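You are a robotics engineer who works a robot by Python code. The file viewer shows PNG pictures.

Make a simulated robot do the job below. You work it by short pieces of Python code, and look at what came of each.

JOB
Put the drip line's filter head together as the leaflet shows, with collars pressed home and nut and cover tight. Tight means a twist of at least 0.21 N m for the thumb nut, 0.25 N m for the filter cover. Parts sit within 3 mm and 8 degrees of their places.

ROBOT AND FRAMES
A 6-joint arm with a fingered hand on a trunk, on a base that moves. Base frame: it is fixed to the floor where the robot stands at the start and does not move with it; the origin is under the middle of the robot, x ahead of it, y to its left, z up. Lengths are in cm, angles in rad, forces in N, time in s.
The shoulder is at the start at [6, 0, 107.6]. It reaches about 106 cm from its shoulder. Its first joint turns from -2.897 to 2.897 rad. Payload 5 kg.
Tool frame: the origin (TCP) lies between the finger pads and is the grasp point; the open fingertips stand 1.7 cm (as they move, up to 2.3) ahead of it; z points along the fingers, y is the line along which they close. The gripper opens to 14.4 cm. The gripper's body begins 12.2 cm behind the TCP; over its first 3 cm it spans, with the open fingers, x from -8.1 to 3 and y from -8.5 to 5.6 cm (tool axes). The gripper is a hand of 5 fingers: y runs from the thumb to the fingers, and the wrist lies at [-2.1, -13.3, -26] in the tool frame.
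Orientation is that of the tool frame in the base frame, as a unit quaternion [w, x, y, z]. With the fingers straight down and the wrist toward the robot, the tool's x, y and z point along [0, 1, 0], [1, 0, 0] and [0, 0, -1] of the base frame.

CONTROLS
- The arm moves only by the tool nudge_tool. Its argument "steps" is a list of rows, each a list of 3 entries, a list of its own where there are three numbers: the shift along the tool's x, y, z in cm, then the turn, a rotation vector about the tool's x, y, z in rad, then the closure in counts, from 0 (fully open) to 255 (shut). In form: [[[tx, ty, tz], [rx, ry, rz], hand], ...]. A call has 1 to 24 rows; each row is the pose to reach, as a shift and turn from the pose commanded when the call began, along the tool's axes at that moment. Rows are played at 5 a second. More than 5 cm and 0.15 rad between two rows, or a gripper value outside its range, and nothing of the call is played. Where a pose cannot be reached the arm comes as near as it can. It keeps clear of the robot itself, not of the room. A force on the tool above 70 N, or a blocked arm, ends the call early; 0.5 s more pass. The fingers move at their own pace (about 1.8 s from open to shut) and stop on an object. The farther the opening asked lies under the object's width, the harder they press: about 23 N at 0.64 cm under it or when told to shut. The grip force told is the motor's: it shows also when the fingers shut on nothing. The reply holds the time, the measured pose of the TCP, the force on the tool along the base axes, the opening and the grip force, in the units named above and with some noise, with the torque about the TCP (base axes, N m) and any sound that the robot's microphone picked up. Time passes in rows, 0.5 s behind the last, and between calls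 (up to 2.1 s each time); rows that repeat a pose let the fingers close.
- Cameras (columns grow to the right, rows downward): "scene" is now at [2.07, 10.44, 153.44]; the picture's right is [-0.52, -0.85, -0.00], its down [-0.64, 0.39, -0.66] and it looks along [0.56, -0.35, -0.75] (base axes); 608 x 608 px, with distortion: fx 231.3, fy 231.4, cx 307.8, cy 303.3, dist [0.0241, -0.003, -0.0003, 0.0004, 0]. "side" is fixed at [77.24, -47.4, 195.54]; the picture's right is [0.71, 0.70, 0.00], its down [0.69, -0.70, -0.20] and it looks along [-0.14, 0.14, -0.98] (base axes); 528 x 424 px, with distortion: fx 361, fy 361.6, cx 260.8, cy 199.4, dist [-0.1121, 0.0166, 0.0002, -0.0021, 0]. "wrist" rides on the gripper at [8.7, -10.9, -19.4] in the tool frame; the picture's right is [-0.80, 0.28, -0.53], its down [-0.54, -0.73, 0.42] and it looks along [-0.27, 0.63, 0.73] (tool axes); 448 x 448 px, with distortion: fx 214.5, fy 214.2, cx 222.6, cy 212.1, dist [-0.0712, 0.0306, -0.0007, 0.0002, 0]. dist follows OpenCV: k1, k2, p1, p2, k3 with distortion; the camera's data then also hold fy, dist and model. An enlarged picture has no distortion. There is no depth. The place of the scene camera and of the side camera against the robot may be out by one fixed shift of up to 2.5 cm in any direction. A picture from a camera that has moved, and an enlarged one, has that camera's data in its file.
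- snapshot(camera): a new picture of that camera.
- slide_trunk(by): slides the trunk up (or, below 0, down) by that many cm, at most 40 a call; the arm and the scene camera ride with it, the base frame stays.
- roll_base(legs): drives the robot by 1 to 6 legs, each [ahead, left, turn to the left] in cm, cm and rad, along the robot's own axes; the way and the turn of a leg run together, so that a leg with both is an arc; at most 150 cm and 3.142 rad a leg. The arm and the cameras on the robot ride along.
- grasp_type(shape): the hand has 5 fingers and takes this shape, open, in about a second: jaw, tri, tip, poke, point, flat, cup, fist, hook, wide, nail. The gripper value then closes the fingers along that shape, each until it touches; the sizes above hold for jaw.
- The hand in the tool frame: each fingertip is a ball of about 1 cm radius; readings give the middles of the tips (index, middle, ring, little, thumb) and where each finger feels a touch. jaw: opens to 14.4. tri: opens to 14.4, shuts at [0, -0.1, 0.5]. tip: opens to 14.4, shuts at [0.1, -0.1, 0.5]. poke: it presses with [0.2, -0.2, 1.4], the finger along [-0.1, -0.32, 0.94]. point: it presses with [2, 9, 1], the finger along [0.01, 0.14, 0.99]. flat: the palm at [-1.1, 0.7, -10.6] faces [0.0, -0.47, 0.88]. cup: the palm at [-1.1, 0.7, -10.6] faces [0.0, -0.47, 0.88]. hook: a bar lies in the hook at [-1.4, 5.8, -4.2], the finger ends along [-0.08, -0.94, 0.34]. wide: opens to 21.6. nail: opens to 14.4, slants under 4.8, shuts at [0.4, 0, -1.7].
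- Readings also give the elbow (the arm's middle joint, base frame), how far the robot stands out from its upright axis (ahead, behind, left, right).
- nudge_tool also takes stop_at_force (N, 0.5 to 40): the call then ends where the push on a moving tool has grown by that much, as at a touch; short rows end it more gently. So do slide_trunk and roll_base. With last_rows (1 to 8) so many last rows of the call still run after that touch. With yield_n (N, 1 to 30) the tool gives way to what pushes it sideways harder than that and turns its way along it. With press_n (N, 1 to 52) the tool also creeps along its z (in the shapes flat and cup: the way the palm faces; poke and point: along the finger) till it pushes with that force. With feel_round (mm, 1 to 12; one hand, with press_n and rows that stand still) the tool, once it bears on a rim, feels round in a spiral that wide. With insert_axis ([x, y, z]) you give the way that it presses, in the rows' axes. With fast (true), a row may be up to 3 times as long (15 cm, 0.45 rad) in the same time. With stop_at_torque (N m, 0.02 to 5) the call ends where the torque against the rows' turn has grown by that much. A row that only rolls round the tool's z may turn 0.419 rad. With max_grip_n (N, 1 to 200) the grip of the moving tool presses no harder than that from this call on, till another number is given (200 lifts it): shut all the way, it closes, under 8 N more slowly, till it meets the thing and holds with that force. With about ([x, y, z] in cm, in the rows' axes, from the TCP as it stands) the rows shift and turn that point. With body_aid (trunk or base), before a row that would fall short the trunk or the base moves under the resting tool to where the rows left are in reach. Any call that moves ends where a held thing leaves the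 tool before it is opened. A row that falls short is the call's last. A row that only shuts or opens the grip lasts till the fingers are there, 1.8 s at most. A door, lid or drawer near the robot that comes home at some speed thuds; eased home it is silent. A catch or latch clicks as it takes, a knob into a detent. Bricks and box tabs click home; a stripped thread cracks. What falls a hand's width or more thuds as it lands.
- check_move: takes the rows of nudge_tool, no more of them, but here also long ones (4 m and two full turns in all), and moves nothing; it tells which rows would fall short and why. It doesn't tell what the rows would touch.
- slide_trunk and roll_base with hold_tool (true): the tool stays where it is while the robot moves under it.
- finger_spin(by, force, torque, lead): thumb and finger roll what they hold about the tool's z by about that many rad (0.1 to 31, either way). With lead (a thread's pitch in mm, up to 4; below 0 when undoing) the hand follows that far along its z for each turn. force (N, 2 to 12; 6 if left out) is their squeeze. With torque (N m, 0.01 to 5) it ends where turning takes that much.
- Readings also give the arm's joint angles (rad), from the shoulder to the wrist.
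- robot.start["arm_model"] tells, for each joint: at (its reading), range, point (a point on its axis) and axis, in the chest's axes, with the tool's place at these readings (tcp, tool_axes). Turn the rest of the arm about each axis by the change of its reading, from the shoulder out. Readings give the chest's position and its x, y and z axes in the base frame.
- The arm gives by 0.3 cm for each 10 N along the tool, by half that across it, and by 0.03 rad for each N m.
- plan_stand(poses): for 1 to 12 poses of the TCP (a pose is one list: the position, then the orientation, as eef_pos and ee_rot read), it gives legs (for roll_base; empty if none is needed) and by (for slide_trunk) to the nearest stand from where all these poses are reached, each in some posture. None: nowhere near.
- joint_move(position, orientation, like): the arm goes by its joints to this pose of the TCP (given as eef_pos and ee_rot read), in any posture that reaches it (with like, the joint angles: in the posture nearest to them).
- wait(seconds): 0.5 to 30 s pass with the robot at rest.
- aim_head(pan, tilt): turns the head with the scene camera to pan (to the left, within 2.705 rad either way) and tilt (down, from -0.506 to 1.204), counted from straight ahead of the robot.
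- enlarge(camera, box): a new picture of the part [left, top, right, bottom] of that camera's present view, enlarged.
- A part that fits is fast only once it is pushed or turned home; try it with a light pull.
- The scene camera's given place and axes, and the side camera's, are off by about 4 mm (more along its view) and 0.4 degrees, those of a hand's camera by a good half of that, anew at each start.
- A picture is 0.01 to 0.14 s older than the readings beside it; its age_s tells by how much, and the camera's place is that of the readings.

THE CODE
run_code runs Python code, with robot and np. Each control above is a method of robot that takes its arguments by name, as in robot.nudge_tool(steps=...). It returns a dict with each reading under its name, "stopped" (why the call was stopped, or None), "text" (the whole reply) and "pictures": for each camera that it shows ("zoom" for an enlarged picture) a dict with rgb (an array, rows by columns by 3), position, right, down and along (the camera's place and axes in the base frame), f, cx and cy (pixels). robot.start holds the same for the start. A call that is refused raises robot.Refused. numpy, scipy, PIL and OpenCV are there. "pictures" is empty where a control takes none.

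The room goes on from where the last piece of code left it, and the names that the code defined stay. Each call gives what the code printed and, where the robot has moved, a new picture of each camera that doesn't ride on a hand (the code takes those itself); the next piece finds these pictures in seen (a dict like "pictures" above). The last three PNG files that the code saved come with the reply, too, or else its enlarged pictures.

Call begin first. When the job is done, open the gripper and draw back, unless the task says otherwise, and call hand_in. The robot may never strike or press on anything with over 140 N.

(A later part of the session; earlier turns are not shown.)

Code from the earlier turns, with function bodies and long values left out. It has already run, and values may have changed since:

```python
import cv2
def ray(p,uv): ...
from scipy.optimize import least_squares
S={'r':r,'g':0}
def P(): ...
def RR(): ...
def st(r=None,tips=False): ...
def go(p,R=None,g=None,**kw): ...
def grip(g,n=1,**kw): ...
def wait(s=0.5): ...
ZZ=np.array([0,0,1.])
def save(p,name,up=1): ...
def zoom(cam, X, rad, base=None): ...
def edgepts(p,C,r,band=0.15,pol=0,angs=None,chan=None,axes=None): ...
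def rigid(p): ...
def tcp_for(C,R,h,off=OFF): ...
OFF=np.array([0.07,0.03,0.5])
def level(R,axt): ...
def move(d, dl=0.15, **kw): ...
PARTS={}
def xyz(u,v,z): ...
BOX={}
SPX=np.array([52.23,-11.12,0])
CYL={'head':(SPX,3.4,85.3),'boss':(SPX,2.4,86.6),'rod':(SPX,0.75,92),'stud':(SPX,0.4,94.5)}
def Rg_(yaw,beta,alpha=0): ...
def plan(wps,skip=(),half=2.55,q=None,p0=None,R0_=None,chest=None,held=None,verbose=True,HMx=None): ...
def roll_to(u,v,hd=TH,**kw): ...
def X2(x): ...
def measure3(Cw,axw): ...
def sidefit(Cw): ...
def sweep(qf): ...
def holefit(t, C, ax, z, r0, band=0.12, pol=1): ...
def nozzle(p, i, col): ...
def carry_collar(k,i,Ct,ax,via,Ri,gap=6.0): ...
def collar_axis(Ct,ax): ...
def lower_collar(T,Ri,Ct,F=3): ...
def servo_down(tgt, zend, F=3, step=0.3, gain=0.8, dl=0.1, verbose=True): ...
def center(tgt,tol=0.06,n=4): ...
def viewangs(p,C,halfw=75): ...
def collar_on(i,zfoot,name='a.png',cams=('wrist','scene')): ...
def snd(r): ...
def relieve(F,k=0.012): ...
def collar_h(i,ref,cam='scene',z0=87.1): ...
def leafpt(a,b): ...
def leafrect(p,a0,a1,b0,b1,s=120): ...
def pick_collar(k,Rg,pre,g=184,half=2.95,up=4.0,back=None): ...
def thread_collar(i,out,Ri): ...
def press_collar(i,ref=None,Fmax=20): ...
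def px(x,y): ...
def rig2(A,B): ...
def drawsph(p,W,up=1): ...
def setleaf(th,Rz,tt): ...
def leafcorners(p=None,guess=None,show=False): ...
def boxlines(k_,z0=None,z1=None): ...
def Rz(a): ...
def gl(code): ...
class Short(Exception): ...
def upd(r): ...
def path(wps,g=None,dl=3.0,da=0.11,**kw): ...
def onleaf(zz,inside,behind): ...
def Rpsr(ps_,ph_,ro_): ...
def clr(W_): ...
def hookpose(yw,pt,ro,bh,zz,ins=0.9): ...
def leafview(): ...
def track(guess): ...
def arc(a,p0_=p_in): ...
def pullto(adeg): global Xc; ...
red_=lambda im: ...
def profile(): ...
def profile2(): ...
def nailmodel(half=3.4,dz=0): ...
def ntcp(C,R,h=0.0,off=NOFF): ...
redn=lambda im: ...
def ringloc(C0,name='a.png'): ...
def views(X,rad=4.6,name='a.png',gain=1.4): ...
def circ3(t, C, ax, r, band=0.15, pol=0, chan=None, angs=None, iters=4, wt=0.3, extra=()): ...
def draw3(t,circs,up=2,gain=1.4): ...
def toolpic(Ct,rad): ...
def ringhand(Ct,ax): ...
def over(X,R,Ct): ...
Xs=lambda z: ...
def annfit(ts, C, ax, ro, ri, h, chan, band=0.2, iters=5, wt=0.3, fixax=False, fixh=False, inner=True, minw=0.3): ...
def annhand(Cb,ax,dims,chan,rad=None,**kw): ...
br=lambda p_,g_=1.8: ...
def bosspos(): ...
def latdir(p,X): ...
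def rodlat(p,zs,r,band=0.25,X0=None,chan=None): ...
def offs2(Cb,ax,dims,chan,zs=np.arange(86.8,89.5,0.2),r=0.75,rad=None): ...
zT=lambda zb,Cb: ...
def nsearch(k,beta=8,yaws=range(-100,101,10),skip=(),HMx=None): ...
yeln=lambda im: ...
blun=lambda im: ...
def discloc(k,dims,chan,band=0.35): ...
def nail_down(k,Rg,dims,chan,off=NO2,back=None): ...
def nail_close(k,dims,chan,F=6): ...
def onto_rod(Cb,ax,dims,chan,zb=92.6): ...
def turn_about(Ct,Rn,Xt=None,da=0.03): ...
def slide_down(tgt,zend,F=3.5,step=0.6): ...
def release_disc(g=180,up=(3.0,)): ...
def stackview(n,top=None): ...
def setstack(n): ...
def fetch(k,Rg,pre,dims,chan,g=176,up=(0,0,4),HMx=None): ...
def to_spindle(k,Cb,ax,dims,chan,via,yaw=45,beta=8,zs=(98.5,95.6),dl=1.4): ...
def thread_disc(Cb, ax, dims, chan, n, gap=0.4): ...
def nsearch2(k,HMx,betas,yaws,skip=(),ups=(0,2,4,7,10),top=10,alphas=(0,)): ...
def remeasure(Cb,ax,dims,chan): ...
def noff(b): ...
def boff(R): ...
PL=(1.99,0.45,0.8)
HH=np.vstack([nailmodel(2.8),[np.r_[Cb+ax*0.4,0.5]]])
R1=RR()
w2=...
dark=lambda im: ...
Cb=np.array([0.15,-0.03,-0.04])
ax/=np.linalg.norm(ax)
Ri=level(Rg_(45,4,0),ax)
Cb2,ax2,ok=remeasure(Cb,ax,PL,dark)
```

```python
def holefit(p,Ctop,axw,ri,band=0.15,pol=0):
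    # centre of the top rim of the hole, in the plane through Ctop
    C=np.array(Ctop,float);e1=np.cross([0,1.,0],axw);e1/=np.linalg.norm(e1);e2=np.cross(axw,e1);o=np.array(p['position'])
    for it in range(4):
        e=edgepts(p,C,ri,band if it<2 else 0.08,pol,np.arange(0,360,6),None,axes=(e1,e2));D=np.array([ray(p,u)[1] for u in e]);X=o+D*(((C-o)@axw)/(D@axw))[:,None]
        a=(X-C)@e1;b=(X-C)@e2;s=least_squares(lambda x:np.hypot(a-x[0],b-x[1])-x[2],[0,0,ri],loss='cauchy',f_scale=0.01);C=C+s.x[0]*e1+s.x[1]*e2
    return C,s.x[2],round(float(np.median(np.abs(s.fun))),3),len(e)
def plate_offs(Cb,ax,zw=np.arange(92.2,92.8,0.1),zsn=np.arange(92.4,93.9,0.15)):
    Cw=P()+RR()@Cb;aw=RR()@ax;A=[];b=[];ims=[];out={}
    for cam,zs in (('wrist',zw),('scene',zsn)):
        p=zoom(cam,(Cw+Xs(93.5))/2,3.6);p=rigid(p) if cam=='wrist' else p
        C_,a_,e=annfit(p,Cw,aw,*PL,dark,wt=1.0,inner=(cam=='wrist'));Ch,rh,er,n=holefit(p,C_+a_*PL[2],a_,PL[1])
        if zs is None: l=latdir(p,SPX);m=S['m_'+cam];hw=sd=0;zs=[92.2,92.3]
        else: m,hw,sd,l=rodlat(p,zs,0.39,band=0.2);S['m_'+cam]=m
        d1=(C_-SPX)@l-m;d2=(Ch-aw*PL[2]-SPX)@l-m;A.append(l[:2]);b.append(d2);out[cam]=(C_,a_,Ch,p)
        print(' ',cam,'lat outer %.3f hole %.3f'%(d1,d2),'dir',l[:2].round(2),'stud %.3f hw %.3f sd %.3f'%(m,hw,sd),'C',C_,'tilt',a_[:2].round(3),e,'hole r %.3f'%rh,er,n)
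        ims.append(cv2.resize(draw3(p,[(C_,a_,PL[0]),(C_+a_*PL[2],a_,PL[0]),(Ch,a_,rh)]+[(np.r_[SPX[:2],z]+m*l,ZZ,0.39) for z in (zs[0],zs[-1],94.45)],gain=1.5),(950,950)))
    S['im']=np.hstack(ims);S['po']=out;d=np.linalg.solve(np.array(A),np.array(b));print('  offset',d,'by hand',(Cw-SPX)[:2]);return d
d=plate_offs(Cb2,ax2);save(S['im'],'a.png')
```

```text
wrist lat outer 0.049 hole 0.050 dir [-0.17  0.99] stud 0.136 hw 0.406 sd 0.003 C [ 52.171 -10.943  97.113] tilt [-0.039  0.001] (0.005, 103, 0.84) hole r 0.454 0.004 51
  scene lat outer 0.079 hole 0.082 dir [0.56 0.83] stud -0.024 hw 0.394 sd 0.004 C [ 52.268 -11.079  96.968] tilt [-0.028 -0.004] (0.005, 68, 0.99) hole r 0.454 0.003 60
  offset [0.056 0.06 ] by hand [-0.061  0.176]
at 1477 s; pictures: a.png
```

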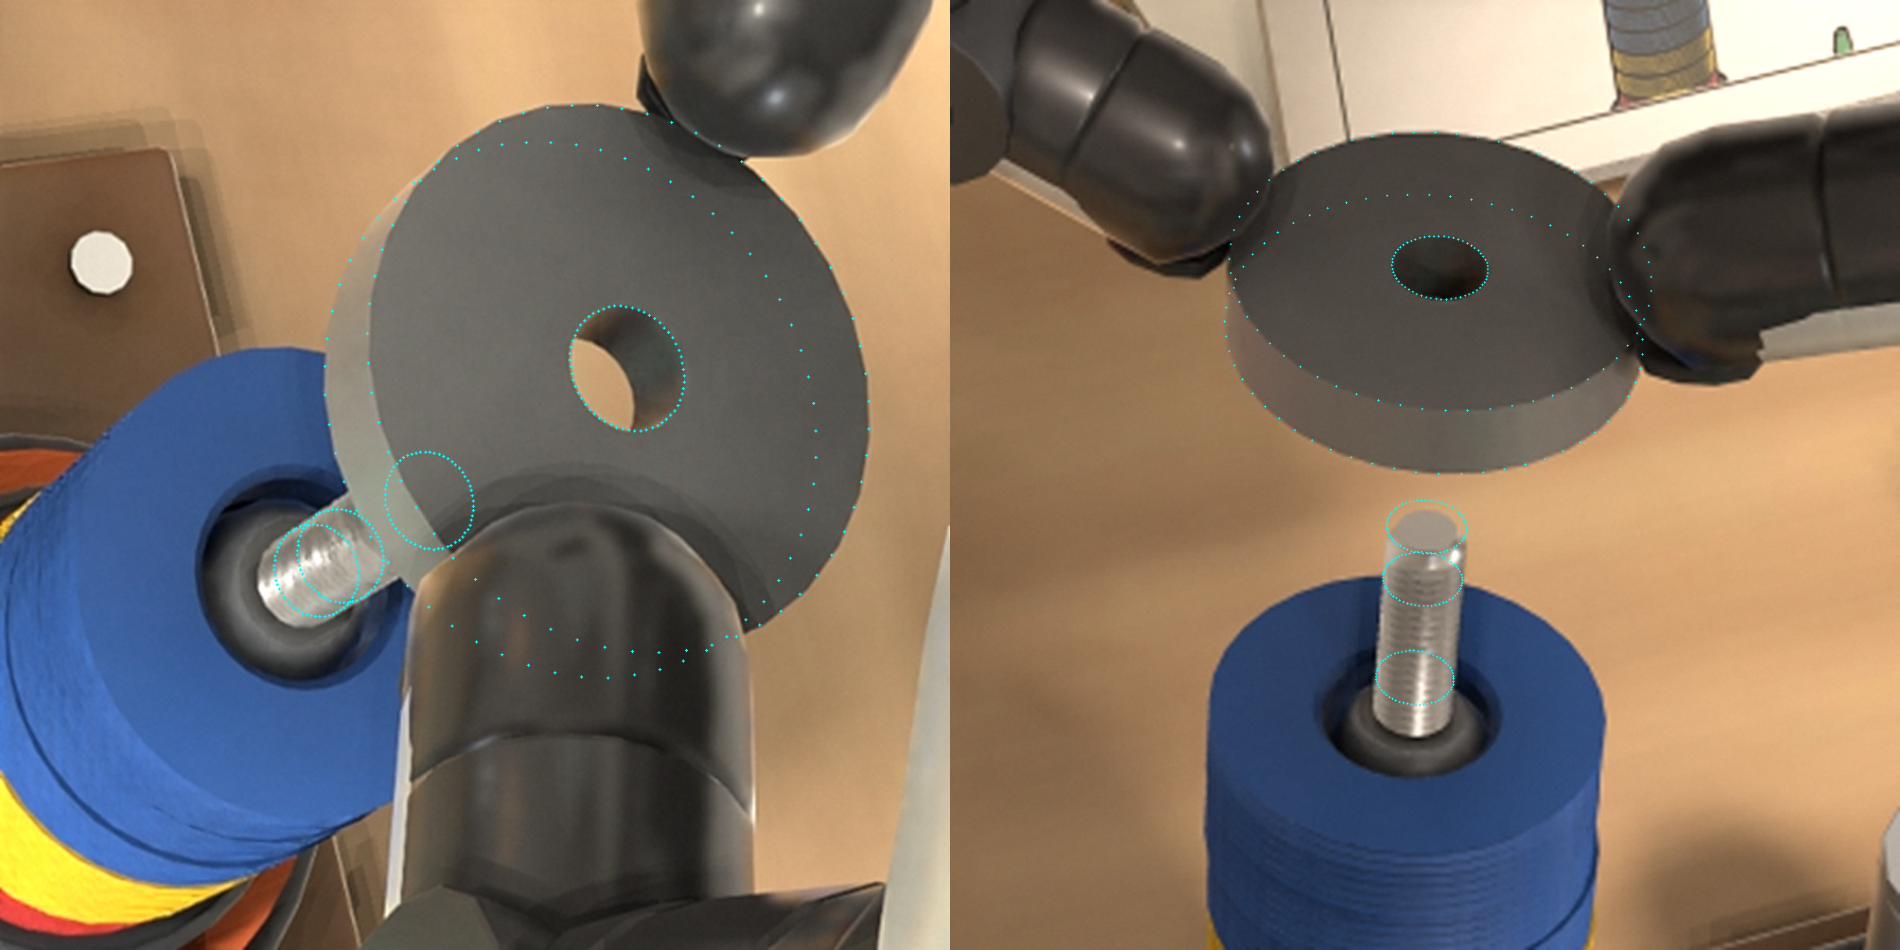

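```python
aw=np.array([-0.033,-0.002,1]);aw/=np.linalg.norm(aw);ax=RR().T@aw;Cb=RR().T@(np.array([52.23+0.056,-11.12+0.06,97.0])-P());print(Cb,ax)
turn_about(Cb,level(RR(),ax),Xs(96.9));wait(.5)
d=plate_offs(Cb,ax);tgt=np.r_[P()[:2]-d,0];print(center(tgt,tol=0.05))
s_=servo_down(tgt,zT(94.8,Cb),F=2.5,step=0.6,dl=0.2);wait(.5);print(center(tgt,tol=0.05));wait(.5);st()
d=plate_offs(Cb,ax,zw=None,zsn=np.arange(92.3,92.9,0.1));print('tcp-tgt',(P()-tgt)[:2]);save(S['im'],'a.png')
```

```text
[-0.072  0.019  0.165] [ 0.088 -0.032 -0.996]
  wrist lat outer -0.039 hole -0.034 dir [-0.19  0.98] stud 0.058 hw 0.402 sd 0.003 C [ 52.257 -11.095  96.868] tilt [-0.013 -0.004] (0.006, 107, 0.84) hole r 0.455 0.004 51
  scene lat outer -0.043 hole -0.039 dir [0.56 0.83] stud -0.024 hw 0.394 sd 0.004 C [ 52.213 -11.19   96.892] tilt [-0.003 -0.   ] (0.004, 68, 0.99) hole r 0.454 0.004 60
  offset [-0.014 -0.038] by hand [ 0.101 -0.1  ]
[-0.014 -0.038]
   z 96.31 xy [-0.05  0.12] F [0.7, -0.3, -0.5] 
   z 95.73 xy [ 0.01 -0.17] F [0.1, 0.5, -0.2] 
   z 95.21 xy [-0.02 -0.04] F [-0.1, 0.7, -0.5] 
   z 95.01 xy [-0.01 -0.04] F [-0.1, 0.3, -0.1] 
[-0.014 -0.028]
t 1483.2 p [52.28, -11.18, 95.01] q [-0.044, 0.382, 0.923, 0.004] F [0.19, 0.17, -0.08] T [0.01, 0.01, 0.01] w 3.08 gf 2.8 stop None
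    {'touch': [[-0.08, 2.0, -0.58], None, None, None, [-0.2, -1.94, -0.68]]}
  wrist lat outer 0.004 hole 0.030 dir [-0.19  0.98] stud 0.058 hw 0.000 sd 0.000 C [ 52.274 -11.048  94.88 ] tilt [0.037 0.028] (0.009, 106, 0.76) hole r 0.435 0.012 40
  scene lat outer 0.050 hole 0.072 dir [0.56 0.83] stud -0.024 hw 0.394 sd 0.003 C [ 52.417 -11.217  94.638] tilt [-0.006  0.033] (0.005, 55, 0.89) hole r 0.450 0.004 45
  offset [0.065 0.043] by hand [ 0.101 -0.09 ]
tcp-tgt [-0.014 -0.028]
at 1483 s; pictures: scene, side, a.png
```

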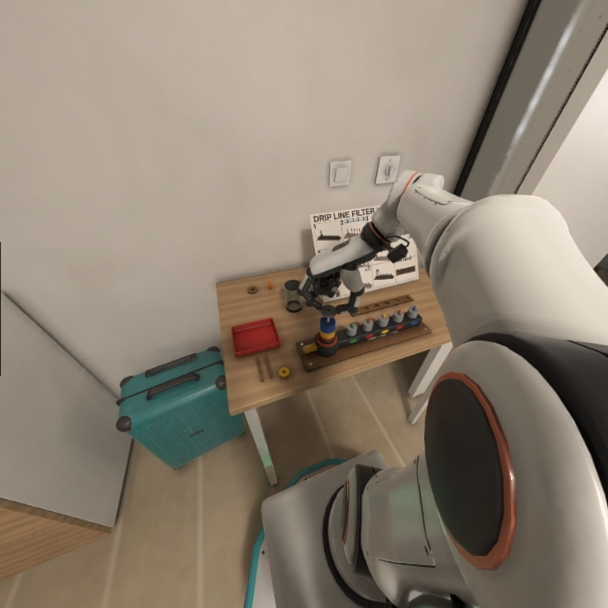

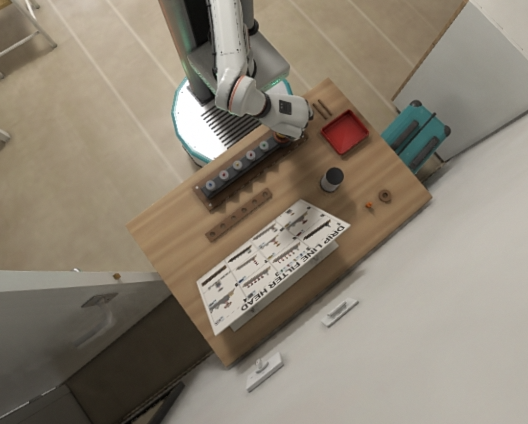

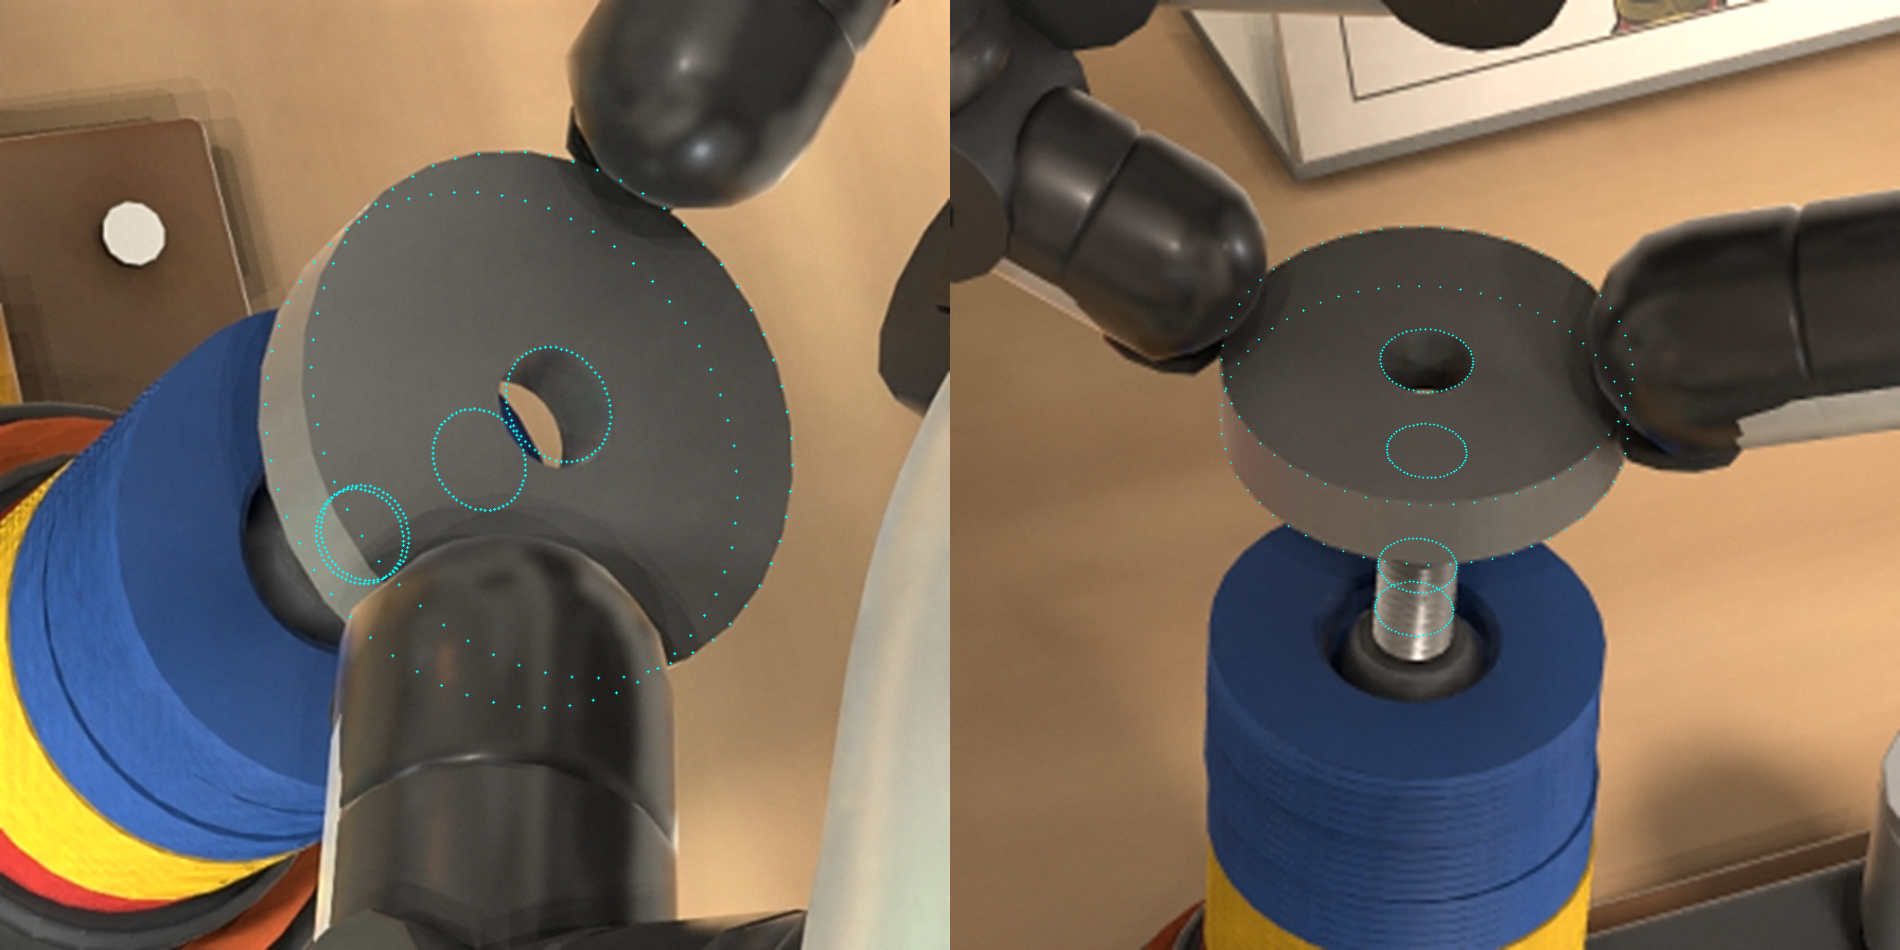

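```python
tgt=np.r_[P()[:2]-np.array([0.035,0.025]),0]
z0=P()[2]
for i in range(4):
    e=(tgt[:2]-P()[:2])*0.7;r=move([e[0],e[1],-0.28],dl=0.1,stop_at_force=2.5);print(P().round(2),r['ft_force'],r['gripper_opening'] if 'gripper_opening' in r else '',r.get('touch'),r['stopped'])
    if r['stopped']: break
wait(.5);st()
views(P()+RR()@Cb,3.6)
```

```text
[ 52.36 -11.06  94.79] [0.3, 0.3, -0.1]  [[-0.02, 2.02, -0.64], None, None, None, [-0.15, -1.86, -0.68]] None
[ 52.36 -11.21  94.36] [-0.3, -0.1, -0.3]  [[-0.08, 1.99, -0.64], None, None, None, [-0.18, -1.9, -0.65]] None
[ 52.16 -11.18  94.22] [-0.4, -0.6, -0.2]  [[-0.09, 1.99, -0.62], None, None, None, [-0.05, -1.86, -0.65]] None
[ 52.29 -11.31  93.8 ] [-0.5, -0.2, -1.5]  [[-0.03, 2.02, -0.61], None, None, None, [-0.11, -1.86, -0.77]] None
t 1487.6 p [52.3, -11.31, 93.78] q [-0.044, 0.382, 0.923, 0.004] F [0.35, 0.34, 0.1] T [0.0, 0.02, -0.02] w 3.2 gf 3.4 stop None
    {'touch': [[-0.04, 1.96, -0.68], None, None, None, [0.19, -1.98, -0.77]]}
at 1488 s; pictures: scene, side, a.png
```

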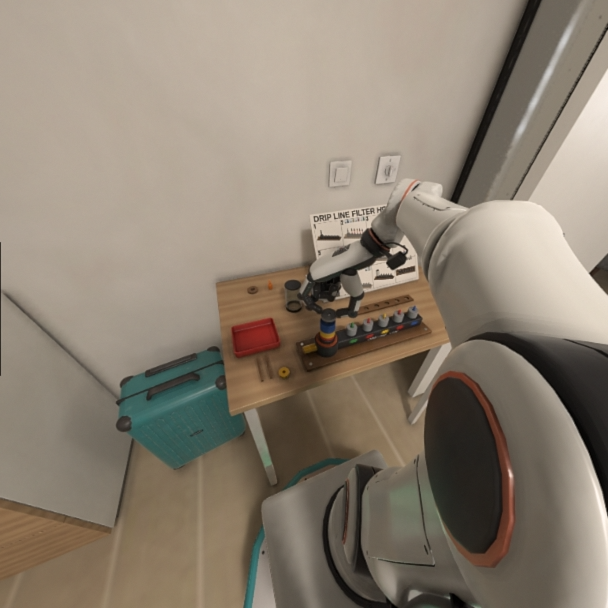

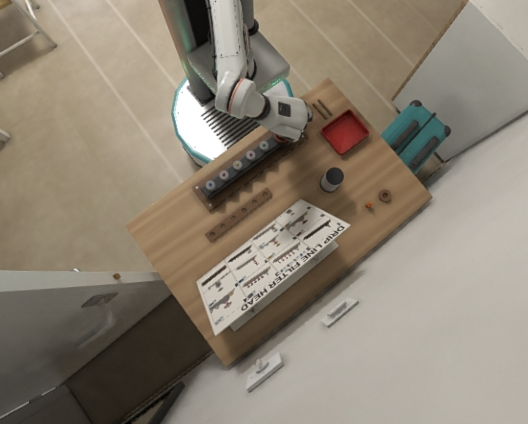

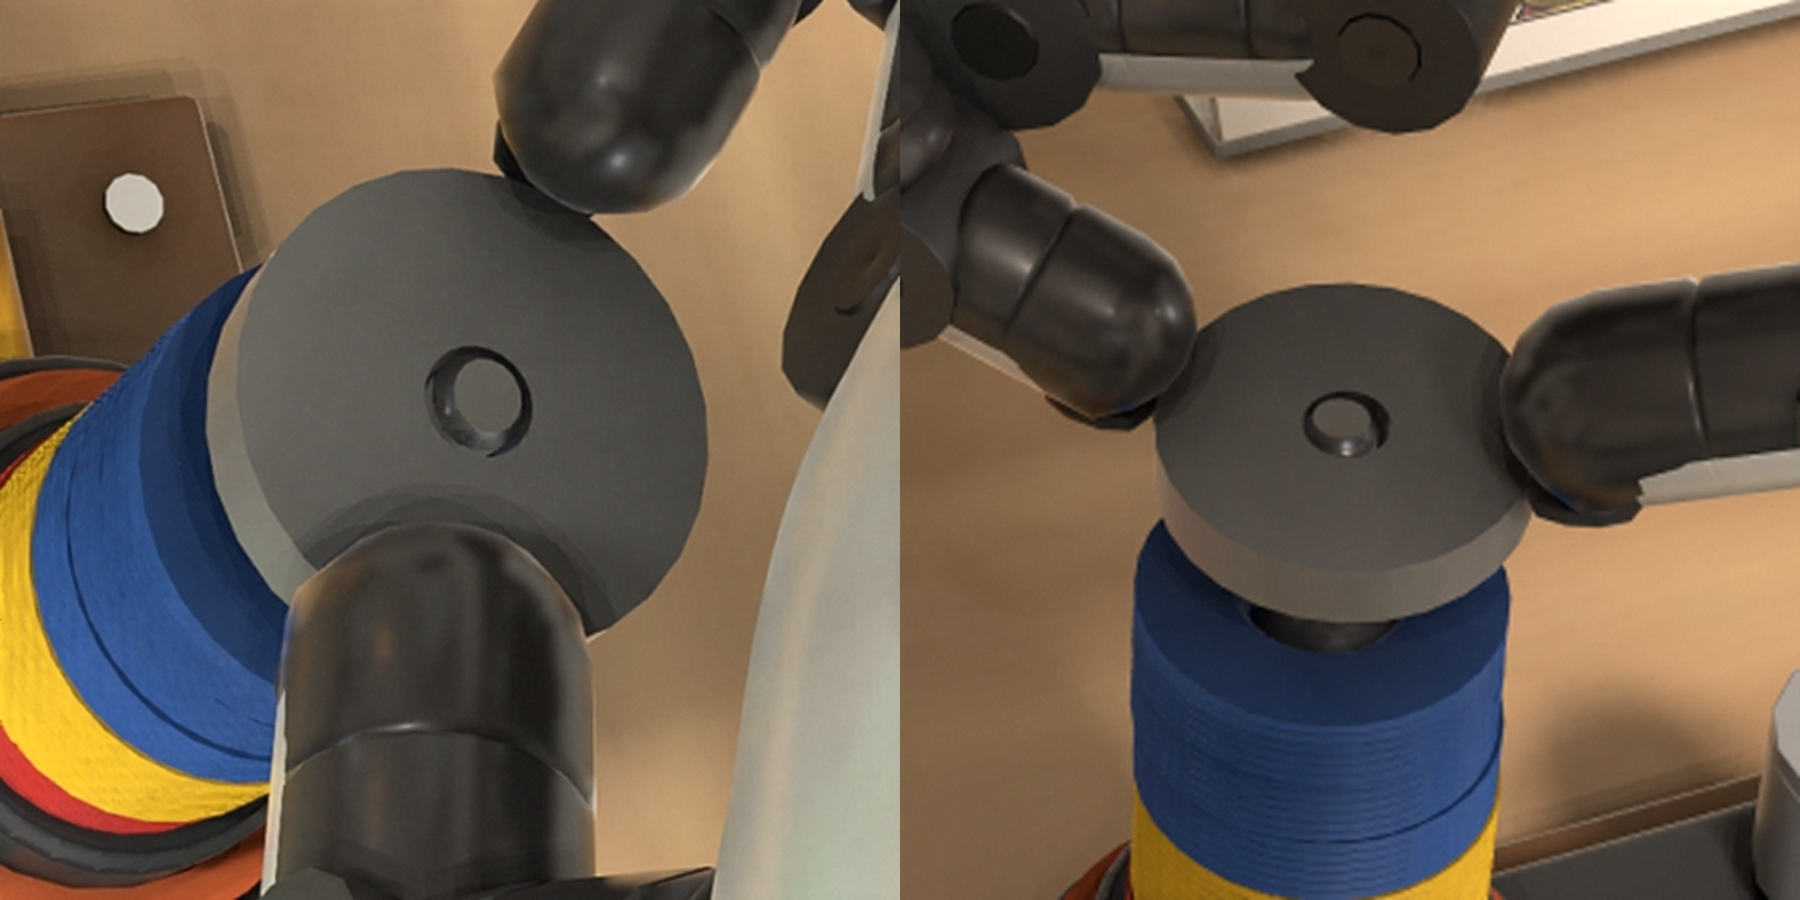

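```python
r=slide_down(tgt,zT(92.15,Cb),step=0.4);print(r,'bottom',P()+RR()@Cb);st()
print(release_disc())
pb=zoom('scene',Xs(91.5),4);pw=rigid(zoom('wrist',Xs(91.5),4));cs=[(Xs(z),ZZ,1.99) for z in (91.85,92.65)]
save(np.hstack([cv2.resize(draw3(p_,cs,gain=1.5),(900,900)) for p_ in (pw,pb)]),'a.png')
```

```text
None bottom [ 52.181 -11.12   92.199]
t 1495.0 p [52.13, -11.09, 92.37] q [-0.044, 0.382, 0.923, 0.003] F [1.8, -0.41, 0.31] T [0.02, 0.03, -0.02] w 3.17 gf 4.1 stop None
    {'touch': [[-0.25, 1.97, -0.64], None, None, None, [0.11, -1.94, -0.74]]}
t 1497.4 p [51.99, -11.14, 92.36] q [-0.044, 0.382, 0.923, 0.003] F [-0.04, -0.3, 0.13] T [0.01, 0.03, -0.01] w 4.14 gf 0.1 stop None
True
at 1501 s; pictures: scene, side, a.png
```

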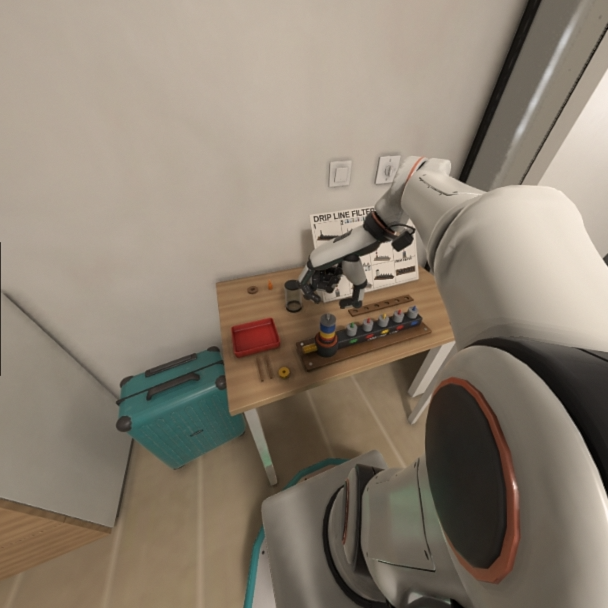

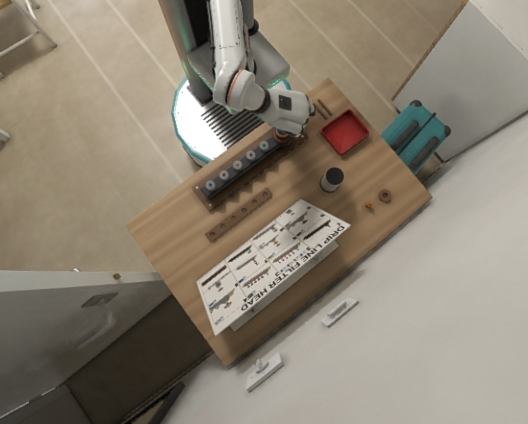

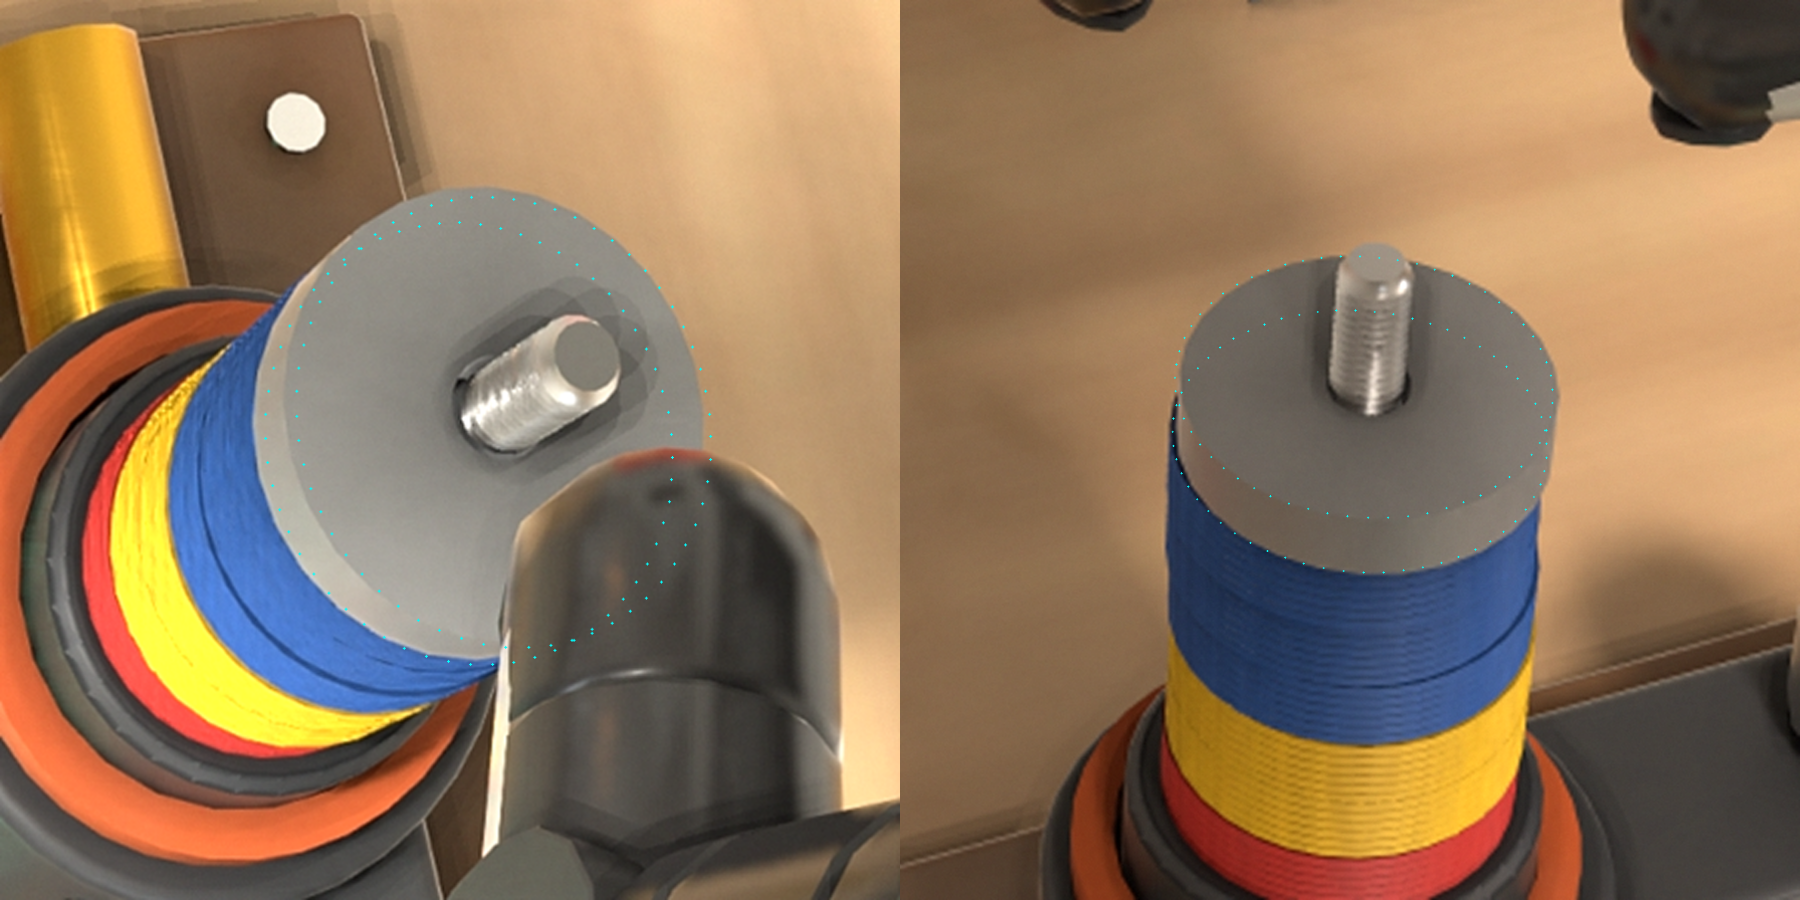

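```python
CYL['stack']=(SPX,2.05,92.65)
move([0,0,4],dl=1.0);wait(.5)
pn=zoom('scene',PARTS['nut']+[0,0,0.8],3.5);pl=zoom('scene',np.array([69.5,-30,85.]),11);ps=zoom('side',PARTS['nut']+[0,0,0.8],9)
save(np.hstack([cv2.resize(np.clip(i_['rgb']*1.3,0,255).astype(np.uint8),(660,660)) for i_ in (pn,pl,ps)]),'a.png')
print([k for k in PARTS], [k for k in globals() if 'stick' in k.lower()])
```

```text
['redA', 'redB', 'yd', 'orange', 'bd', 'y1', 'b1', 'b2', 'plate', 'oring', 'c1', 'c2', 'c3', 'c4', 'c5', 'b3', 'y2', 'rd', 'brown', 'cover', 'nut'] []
at 1502 s; pictures: scene, side, a.png
```

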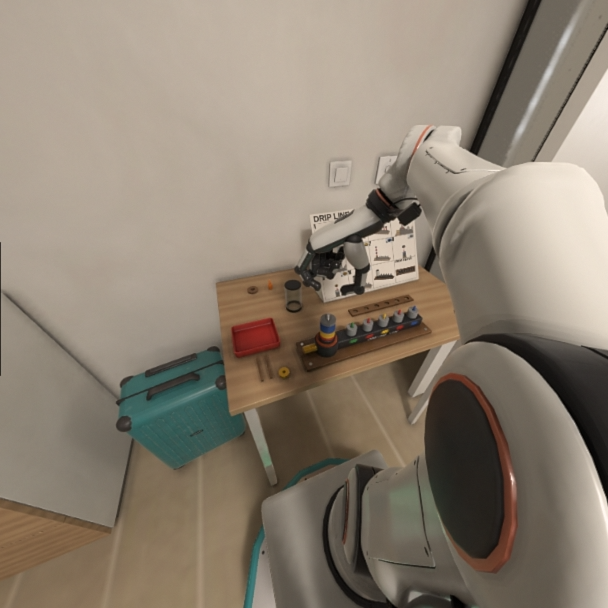

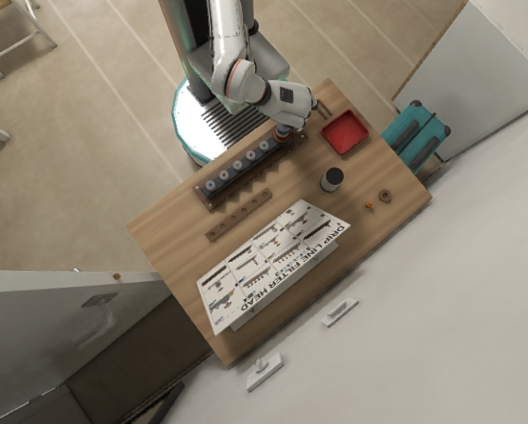

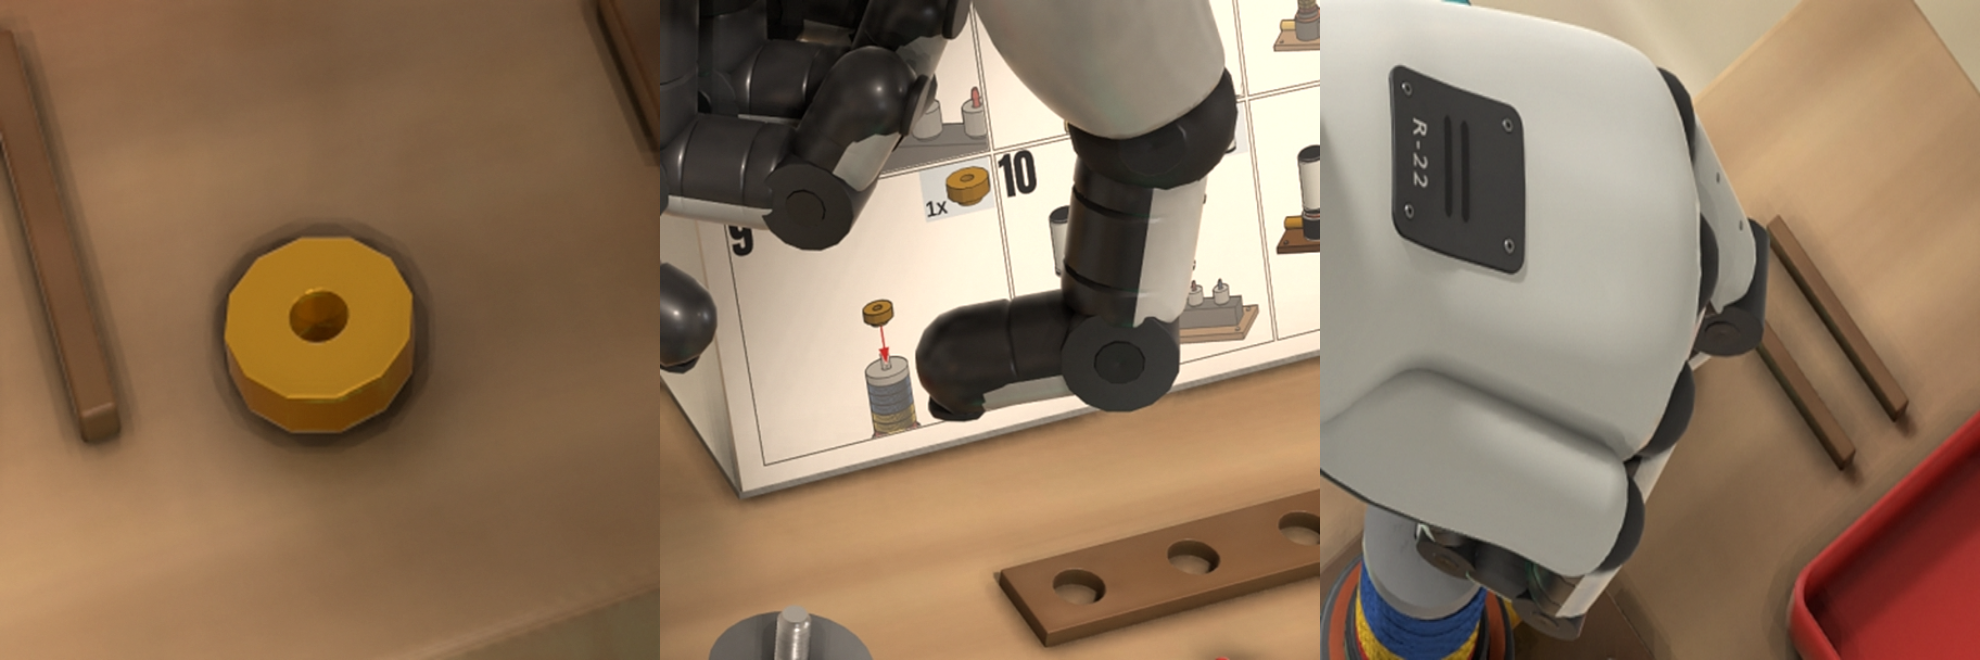

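```python
p=zoom('scene',np.array([54,5.,80.]),10);im=p['rgb'];print(im.shape)
save(cv2.resize(np.clip(im*1.3,0,255).astype(np.uint8),(1216,1216)),'a.png');S['pst']=p
for y in (-30,-8,15,45,70):
    R_=Rg_(y,0,0);t_=tcp_for(PARTS['nut'],R_,1.45)
    print('yaw',y);plan([(np.array([52,-2,100.]),R_),(t_+[0,0,12],R_),(t_,R_)],skip=('nut',),half=2.6)
print(OFF)
```

```text
(608, 608, 3)
yaw -30
0 ok  err 0.0 step 0.17 J6 1.23 marg 0.44 hand [('stud', 5.1), ('stack', 6.5), ('rod', 7.4)] arm [('table', 19.9), ('plateB', 23.2)] [-0.24 -0.64  2.12 -0.78  1.35  0.32]
1 ok  err 0.0 step 0.07 J6 1.32 marg 0.28 hand [('stud', 6.8), ('stack', 7.0), ('rod', 8.3)] arm [('table', 19.9), ('plateB', 23.2)] [-0.44 -0.68  2.29 -0.89  1.32  0.6 ]
2 ok  err 0.0 step 0.06 J6 1.00 marg 0.01 hand [('table', 2.1), ('head', 2.9), ('stack', 3.1)] arm [('stack', 19.4), ('stud', 19.7)] [-0.44 -0.64  2.56 -0.9   1.    0.9 ]
yaw -8
0 ok  err 0.0 step 0.19 J6 1.21 marg 0.43 hand [('stud', 5.1), ('stack', 6.5), ('rod', 7.4)] arm [('table', 19.9), ('plateB', 23.2)] [-0.01 -0.67  2.13 -0.34  1.21 -0.31]
1 ok  err 0.0 step 0.08 J6 1.09 marg 0.25 hand [('stud', 6.8), ('stack', 7.0), ('rod', 8.3)] arm [('table', 19.9), ('plateB', 23.2)] [-0.22 -0.74  2.32 -0.46  1.09 -0.01]
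2 BAD err 0.8 step 0.06 J6 0.76 marg 0.00 hand [('table', 2.1), ('head', 2.9), ('oringP', 3.1)] arm [('stack', 16.9), ('stud', 17.0)] [-0.22 -0.68  2.57 -0.42  0.76  0.17]
yaw 15
0 ok  err 0.0 step 0.18 J6 1.32 marg 0.47 hand [('stud', 5.1), ('stack', 6.5), ('rod', 7.3)] arm [('table', 19.9), ('plateB', 23.2)] [ 0.21 -0.6   2.09  0.02  1.32 -1.04]
1 ok  err 0.0 step 0.06 J6 1.12 marg 0.27 hand [('stack', 8.2), ('stud', 8.3), ('rod', 9.6)] arm [('table', 19.9), ('stud', 23.1)] [ 0.03 -0.69  2.29  0.    1.12 -0.83]
2 ok  err 0.0 step 0.06 J6 0.78 marg 0.00 hand [('table', 2.1), ('stack', 3.8), ('plateB', 3.9)] arm [('stud', 13.9), ('stack', 14.0)] [ 0.03 -0.65  2.57  0.21  0.78 -0.87]
yaw 45
0 ok  err 0.0 step 0.06 J6 1.66 marg 0.59 hand [('stud', 5.0), ('stack', 6.4), ('rod', 7.3)] arm [('table', 19.9), ('plateB', 23.2)] [ 0.33 -0.42  1.98  0.12  1.66 -1.8 ]
1 ok  err 0.0 step 0.06 J6 1.44 marg 0.37 hand [('stack', 7.5), ('stud', 7.9), ('rod', 8.8)] arm [('table', 19.9), ('stud', 20.4)] [ 0.2  -0.52  2.19  0.2   1.44 -1.67]
2 ok  err 0.0 step 0.05 J6 1.13 marg 0.12 hand [('table', 2.1), ('plateB', 2.5), ('tray', 3.8)] arm [('stud', 9.7), ('stack', 10.4)] [ 0.2  -0.45  2.44  0.41  1.13 -1.79]
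yaw 70
0 ok  err 0.0 step 0.05 J6 1.93 marg 0.69 hand [('stud', 4.8), ('stack', 6.3), ('rod', 7.2)] arm [('table', 19.9), ('plateB', 23.2)] [ 0.32 -0.25  1.84 -0.01  1.98 -2.31]
1 ok  err 0.0 step 0.06 J6 1.74 marg 0.50 hand [('stack', 6.8), ('stud', 7.1), ('rod', 8.2)] arm [('stud', 19.0), ('table', 19.9)] [ 0.21 -0.34  2.06  0.12  1.74 -2.19]
2 ok  err 0.0 step 0.05 J6 1.42 marg 0.27 hand [('plateB', 1.8), ('table', 2.1), ('tray', 3.8)] arm [('stud', 7.2), ('stack', 8.7)] [ 0.21 -0.27  2.3   0.3   1.42 -2.26]
[0.07 0.03 0.5 ]
at 1502 s; pictures: a.png
```

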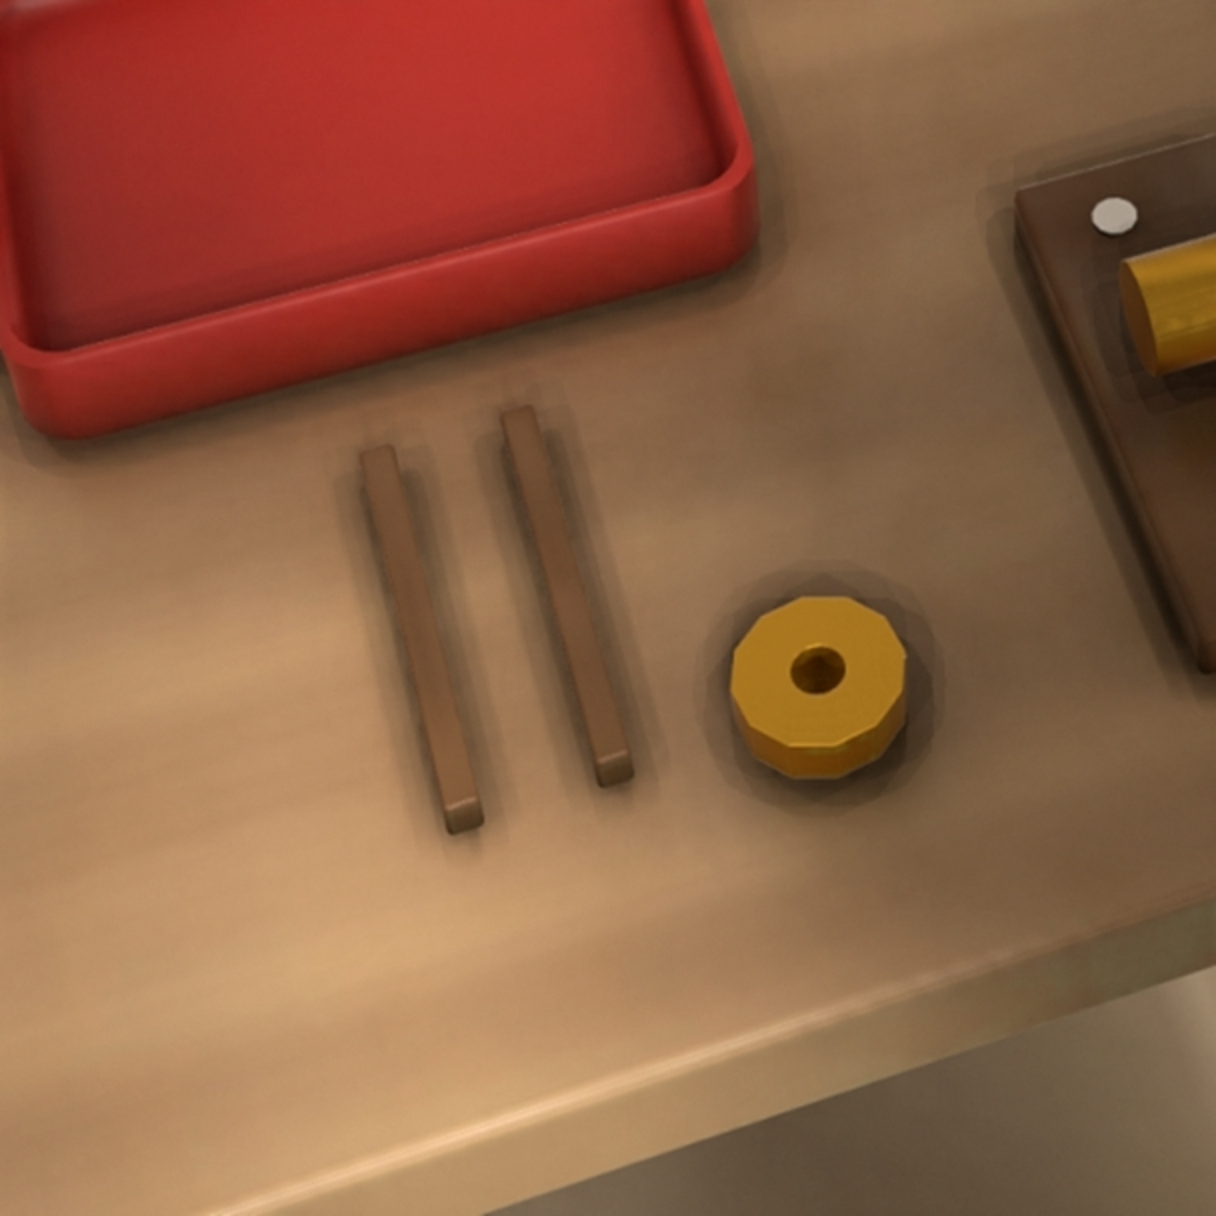

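```python
def onz(p,uv,z):
    o,d=ray(p,np.array(uv,float));o=np.array(o);return o+d*(z-o[2])/d[2]
p=S['pst']
for nm,(a,b) in {'st1':((517,408),(612,757)),'st2':((377,449),(461,803))}.items():
    A_=onz(p,np.array(a)/2,80.62);B_=onz(p,np.array(b)/2,80.62);d=(A_-B_)/np.linalg.norm(A_-B_);Rm=np.c_[d,np.cross(ZZ,d),ZZ]
    BOX[nm]=(np.r_[((A_+B_)/2)[:2],80.32],np.array([np.linalg.norm(A_-B_)/2,0.32,0.32]),Rm);print(nm,A_,B_)
cn=np.array([(795,598),(848,598),(887,617),(906,657),(905,702),(880,733),(833,747),(787,745),(750,720),(731,684),(735,648),(757,615)])/2
X=np.array([onz(p,u,81.7) for u in cn]);c=X.mean(0);print(c,np.linalg.norm(X-c,axis=1).round(2));an=np.degrees(np.arctan2(*(X-c)[:,1::-1].T));print(an.round(0),np.degrees(np.angle(np.exp(12j*np.radians(an)).mean()))/12)
BOX['pipe']=(np.array([52.95,-5.9,82.4]),np.array([1.1,2.4,1.2]),BOX['table'][2])
go(P()+[0,0,2],Rg_(45,0,0));roll_to(4,2.5)
upd(robot.grasp_type(shape='tip'));S['g']=0;grip(165,2);st(tips=True)
```

```text
st1 [57.956  5.051 80.62 ] [50.882  5.984 80.62 ]
st2 [58.236  7.432 80.62 ] [51.202  8.35  80.62 ]
[50.131  2.731 81.7  ] [1.42 1.4  1.42 1.39 1.5  1.52 1.38 1.36 1.31 1.36 1.4  1.47]
[  -8.  -43.  -73. -107. -139. -164.  167.  137.  104.   72.   45.   18.] -14.256595886602717
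[4.57, 1.95, -0.127] [4.277 2.529 0.   ] None [4.27, 2.12, 87.63]
t 1507.3 p [45.41, -10.02, 102.97] q [-0.003, 0.382, 0.924, -0.001] F [0.1, -0.17, 0.13] T [0.0, -0.01, -0.02] w 5.2 gf 0.1 stop None
    {"joints allow a turn about the tool's z of": [0.524, -0.698]}
    tips [[0.03, 3.54, 0.65], [-1.29, -0.48, -6.69], [-3.55, -1.01, -7.78], [-5.14, -1.26, -8.72], [-0.09, -3.57, 0.38]] J [0.555, -0.264, 0.0, 1.777, 0.031, 1.895, -2.059]
at 1507 s; pictures: scene, side
```

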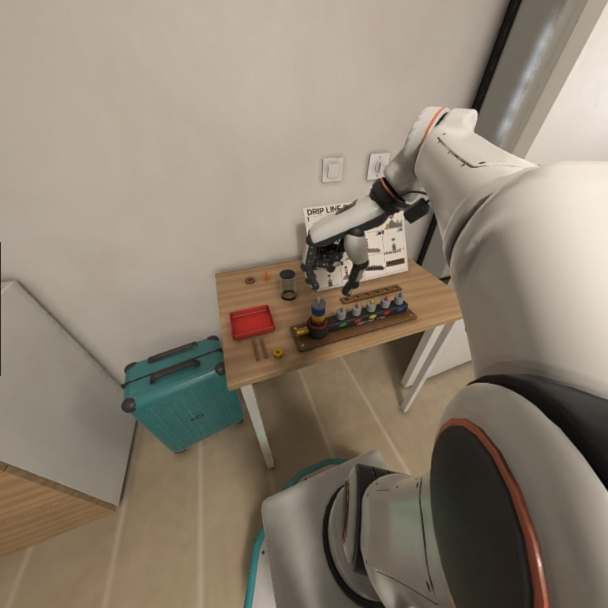

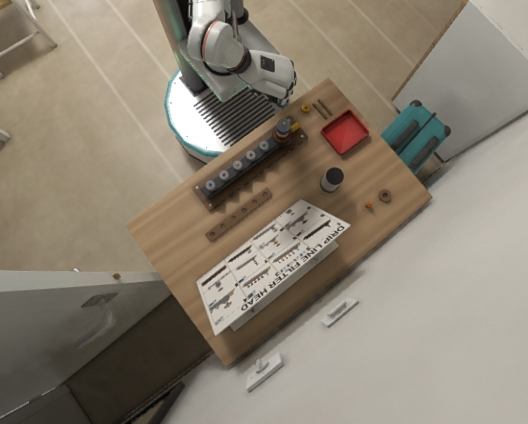

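```python
Rg=Rg_(1,0,0);tg=tcp_for(PARTS['nut'],Rg,1.45)
wp=[(np.array([48,-1,100.]),Rg_(20,0,0)),(tg+[0,0,12],Rg),(tg+[0,0,5],Rg)]
if plan(wp+[(tg,Rg)],skip=('nut',),half=3.2):
    path(wp,g=178,dl=2);wait(.5);st(tips=True)
    pw=rigid(zoom('wrist',PARTS['nut']+[0,0,0.8],2.6));pb=zoom('scene',PARTS['nut']+[0,0,0.8],2.6);S['pn']=(pw,pb)
    save(np.hstack([cv2.resize(np.clip(i_['rgb']*1.3,0,255).astype(np.uint8),(900,900)) for i_ in (pw,pb)]),'a.png')
```

```text
0 ok  err 0.0 step 0.18 J6 1.32 marg 0.54 hand [('stud', 8.3), ('stack', 8.9), ('rod', 10.2)] arm [('table', 26.5), ('stud', 28.5)] [ 0.21 -0.5   2.03  0.07  1.32 -1.15]
1 ok  err 0.0 step 0.18 J6 0.96 marg 0.37 hand [('stud', 7.3), ('stack', 7.3), ('rod', 8.6)] arm [('stud', 24.5), ('stack', 25.2)] [-0.08 -0.52  2.19 -0.2   0.96 -0.35]
2 ok  err 0.0 step 0.05 J6 0.75 marg 0.22 hand [('stack', 4.1), ('st1', 5.3), ('rod', 5.4)] arm [('stud', 19.2), ('stack', 19.4)] [-0.08 -0.5   2.35 -0.13  0.75 -0.3 ]
3 ok  err 0.0 step 0.06 J6 0.59 marg 0.12 hand [('st1', 1.8), ('table', 2.1), ('pipe', 2.5)] arm [('stack', 15.8), ('stud', 15.9)] [-0.08 -0.46  2.44 -0.07  0.59 -0.28]
Traceback (most recent call last):
  File "code221", line 4, in <module>
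    path(wp,g=178,dl=2);wait(.5);st(tips=True)
    ~~~~^^^^^^^^^^^^^^^
  File "code123", line 14, in path
    if 'every row is in reach' not in t_: raise Short(t_[:400])
                                          ^^^^^^^^^^^^^^^^^^^^^
Short: would fall short: row 2, 3, 4, 5 (row 2: the arm would meet the robot's body; short by 2.2 cm and 0.087 rad; the last pose is in reach with the trunk moved by 5.0 cm; with body_aid the robot looks for a place from which the rows are in reach)
fingertips at the last pose, as now bent (base frame): [[54.3, 2.7, 86.4], [50.2, 1.2, 93.7], [49.7, -1.0, 94.8], [49.5, -2.6, 95.7], [47.1, 2.4, 86.6]]
at 1507 s; pictures: scene, side
```

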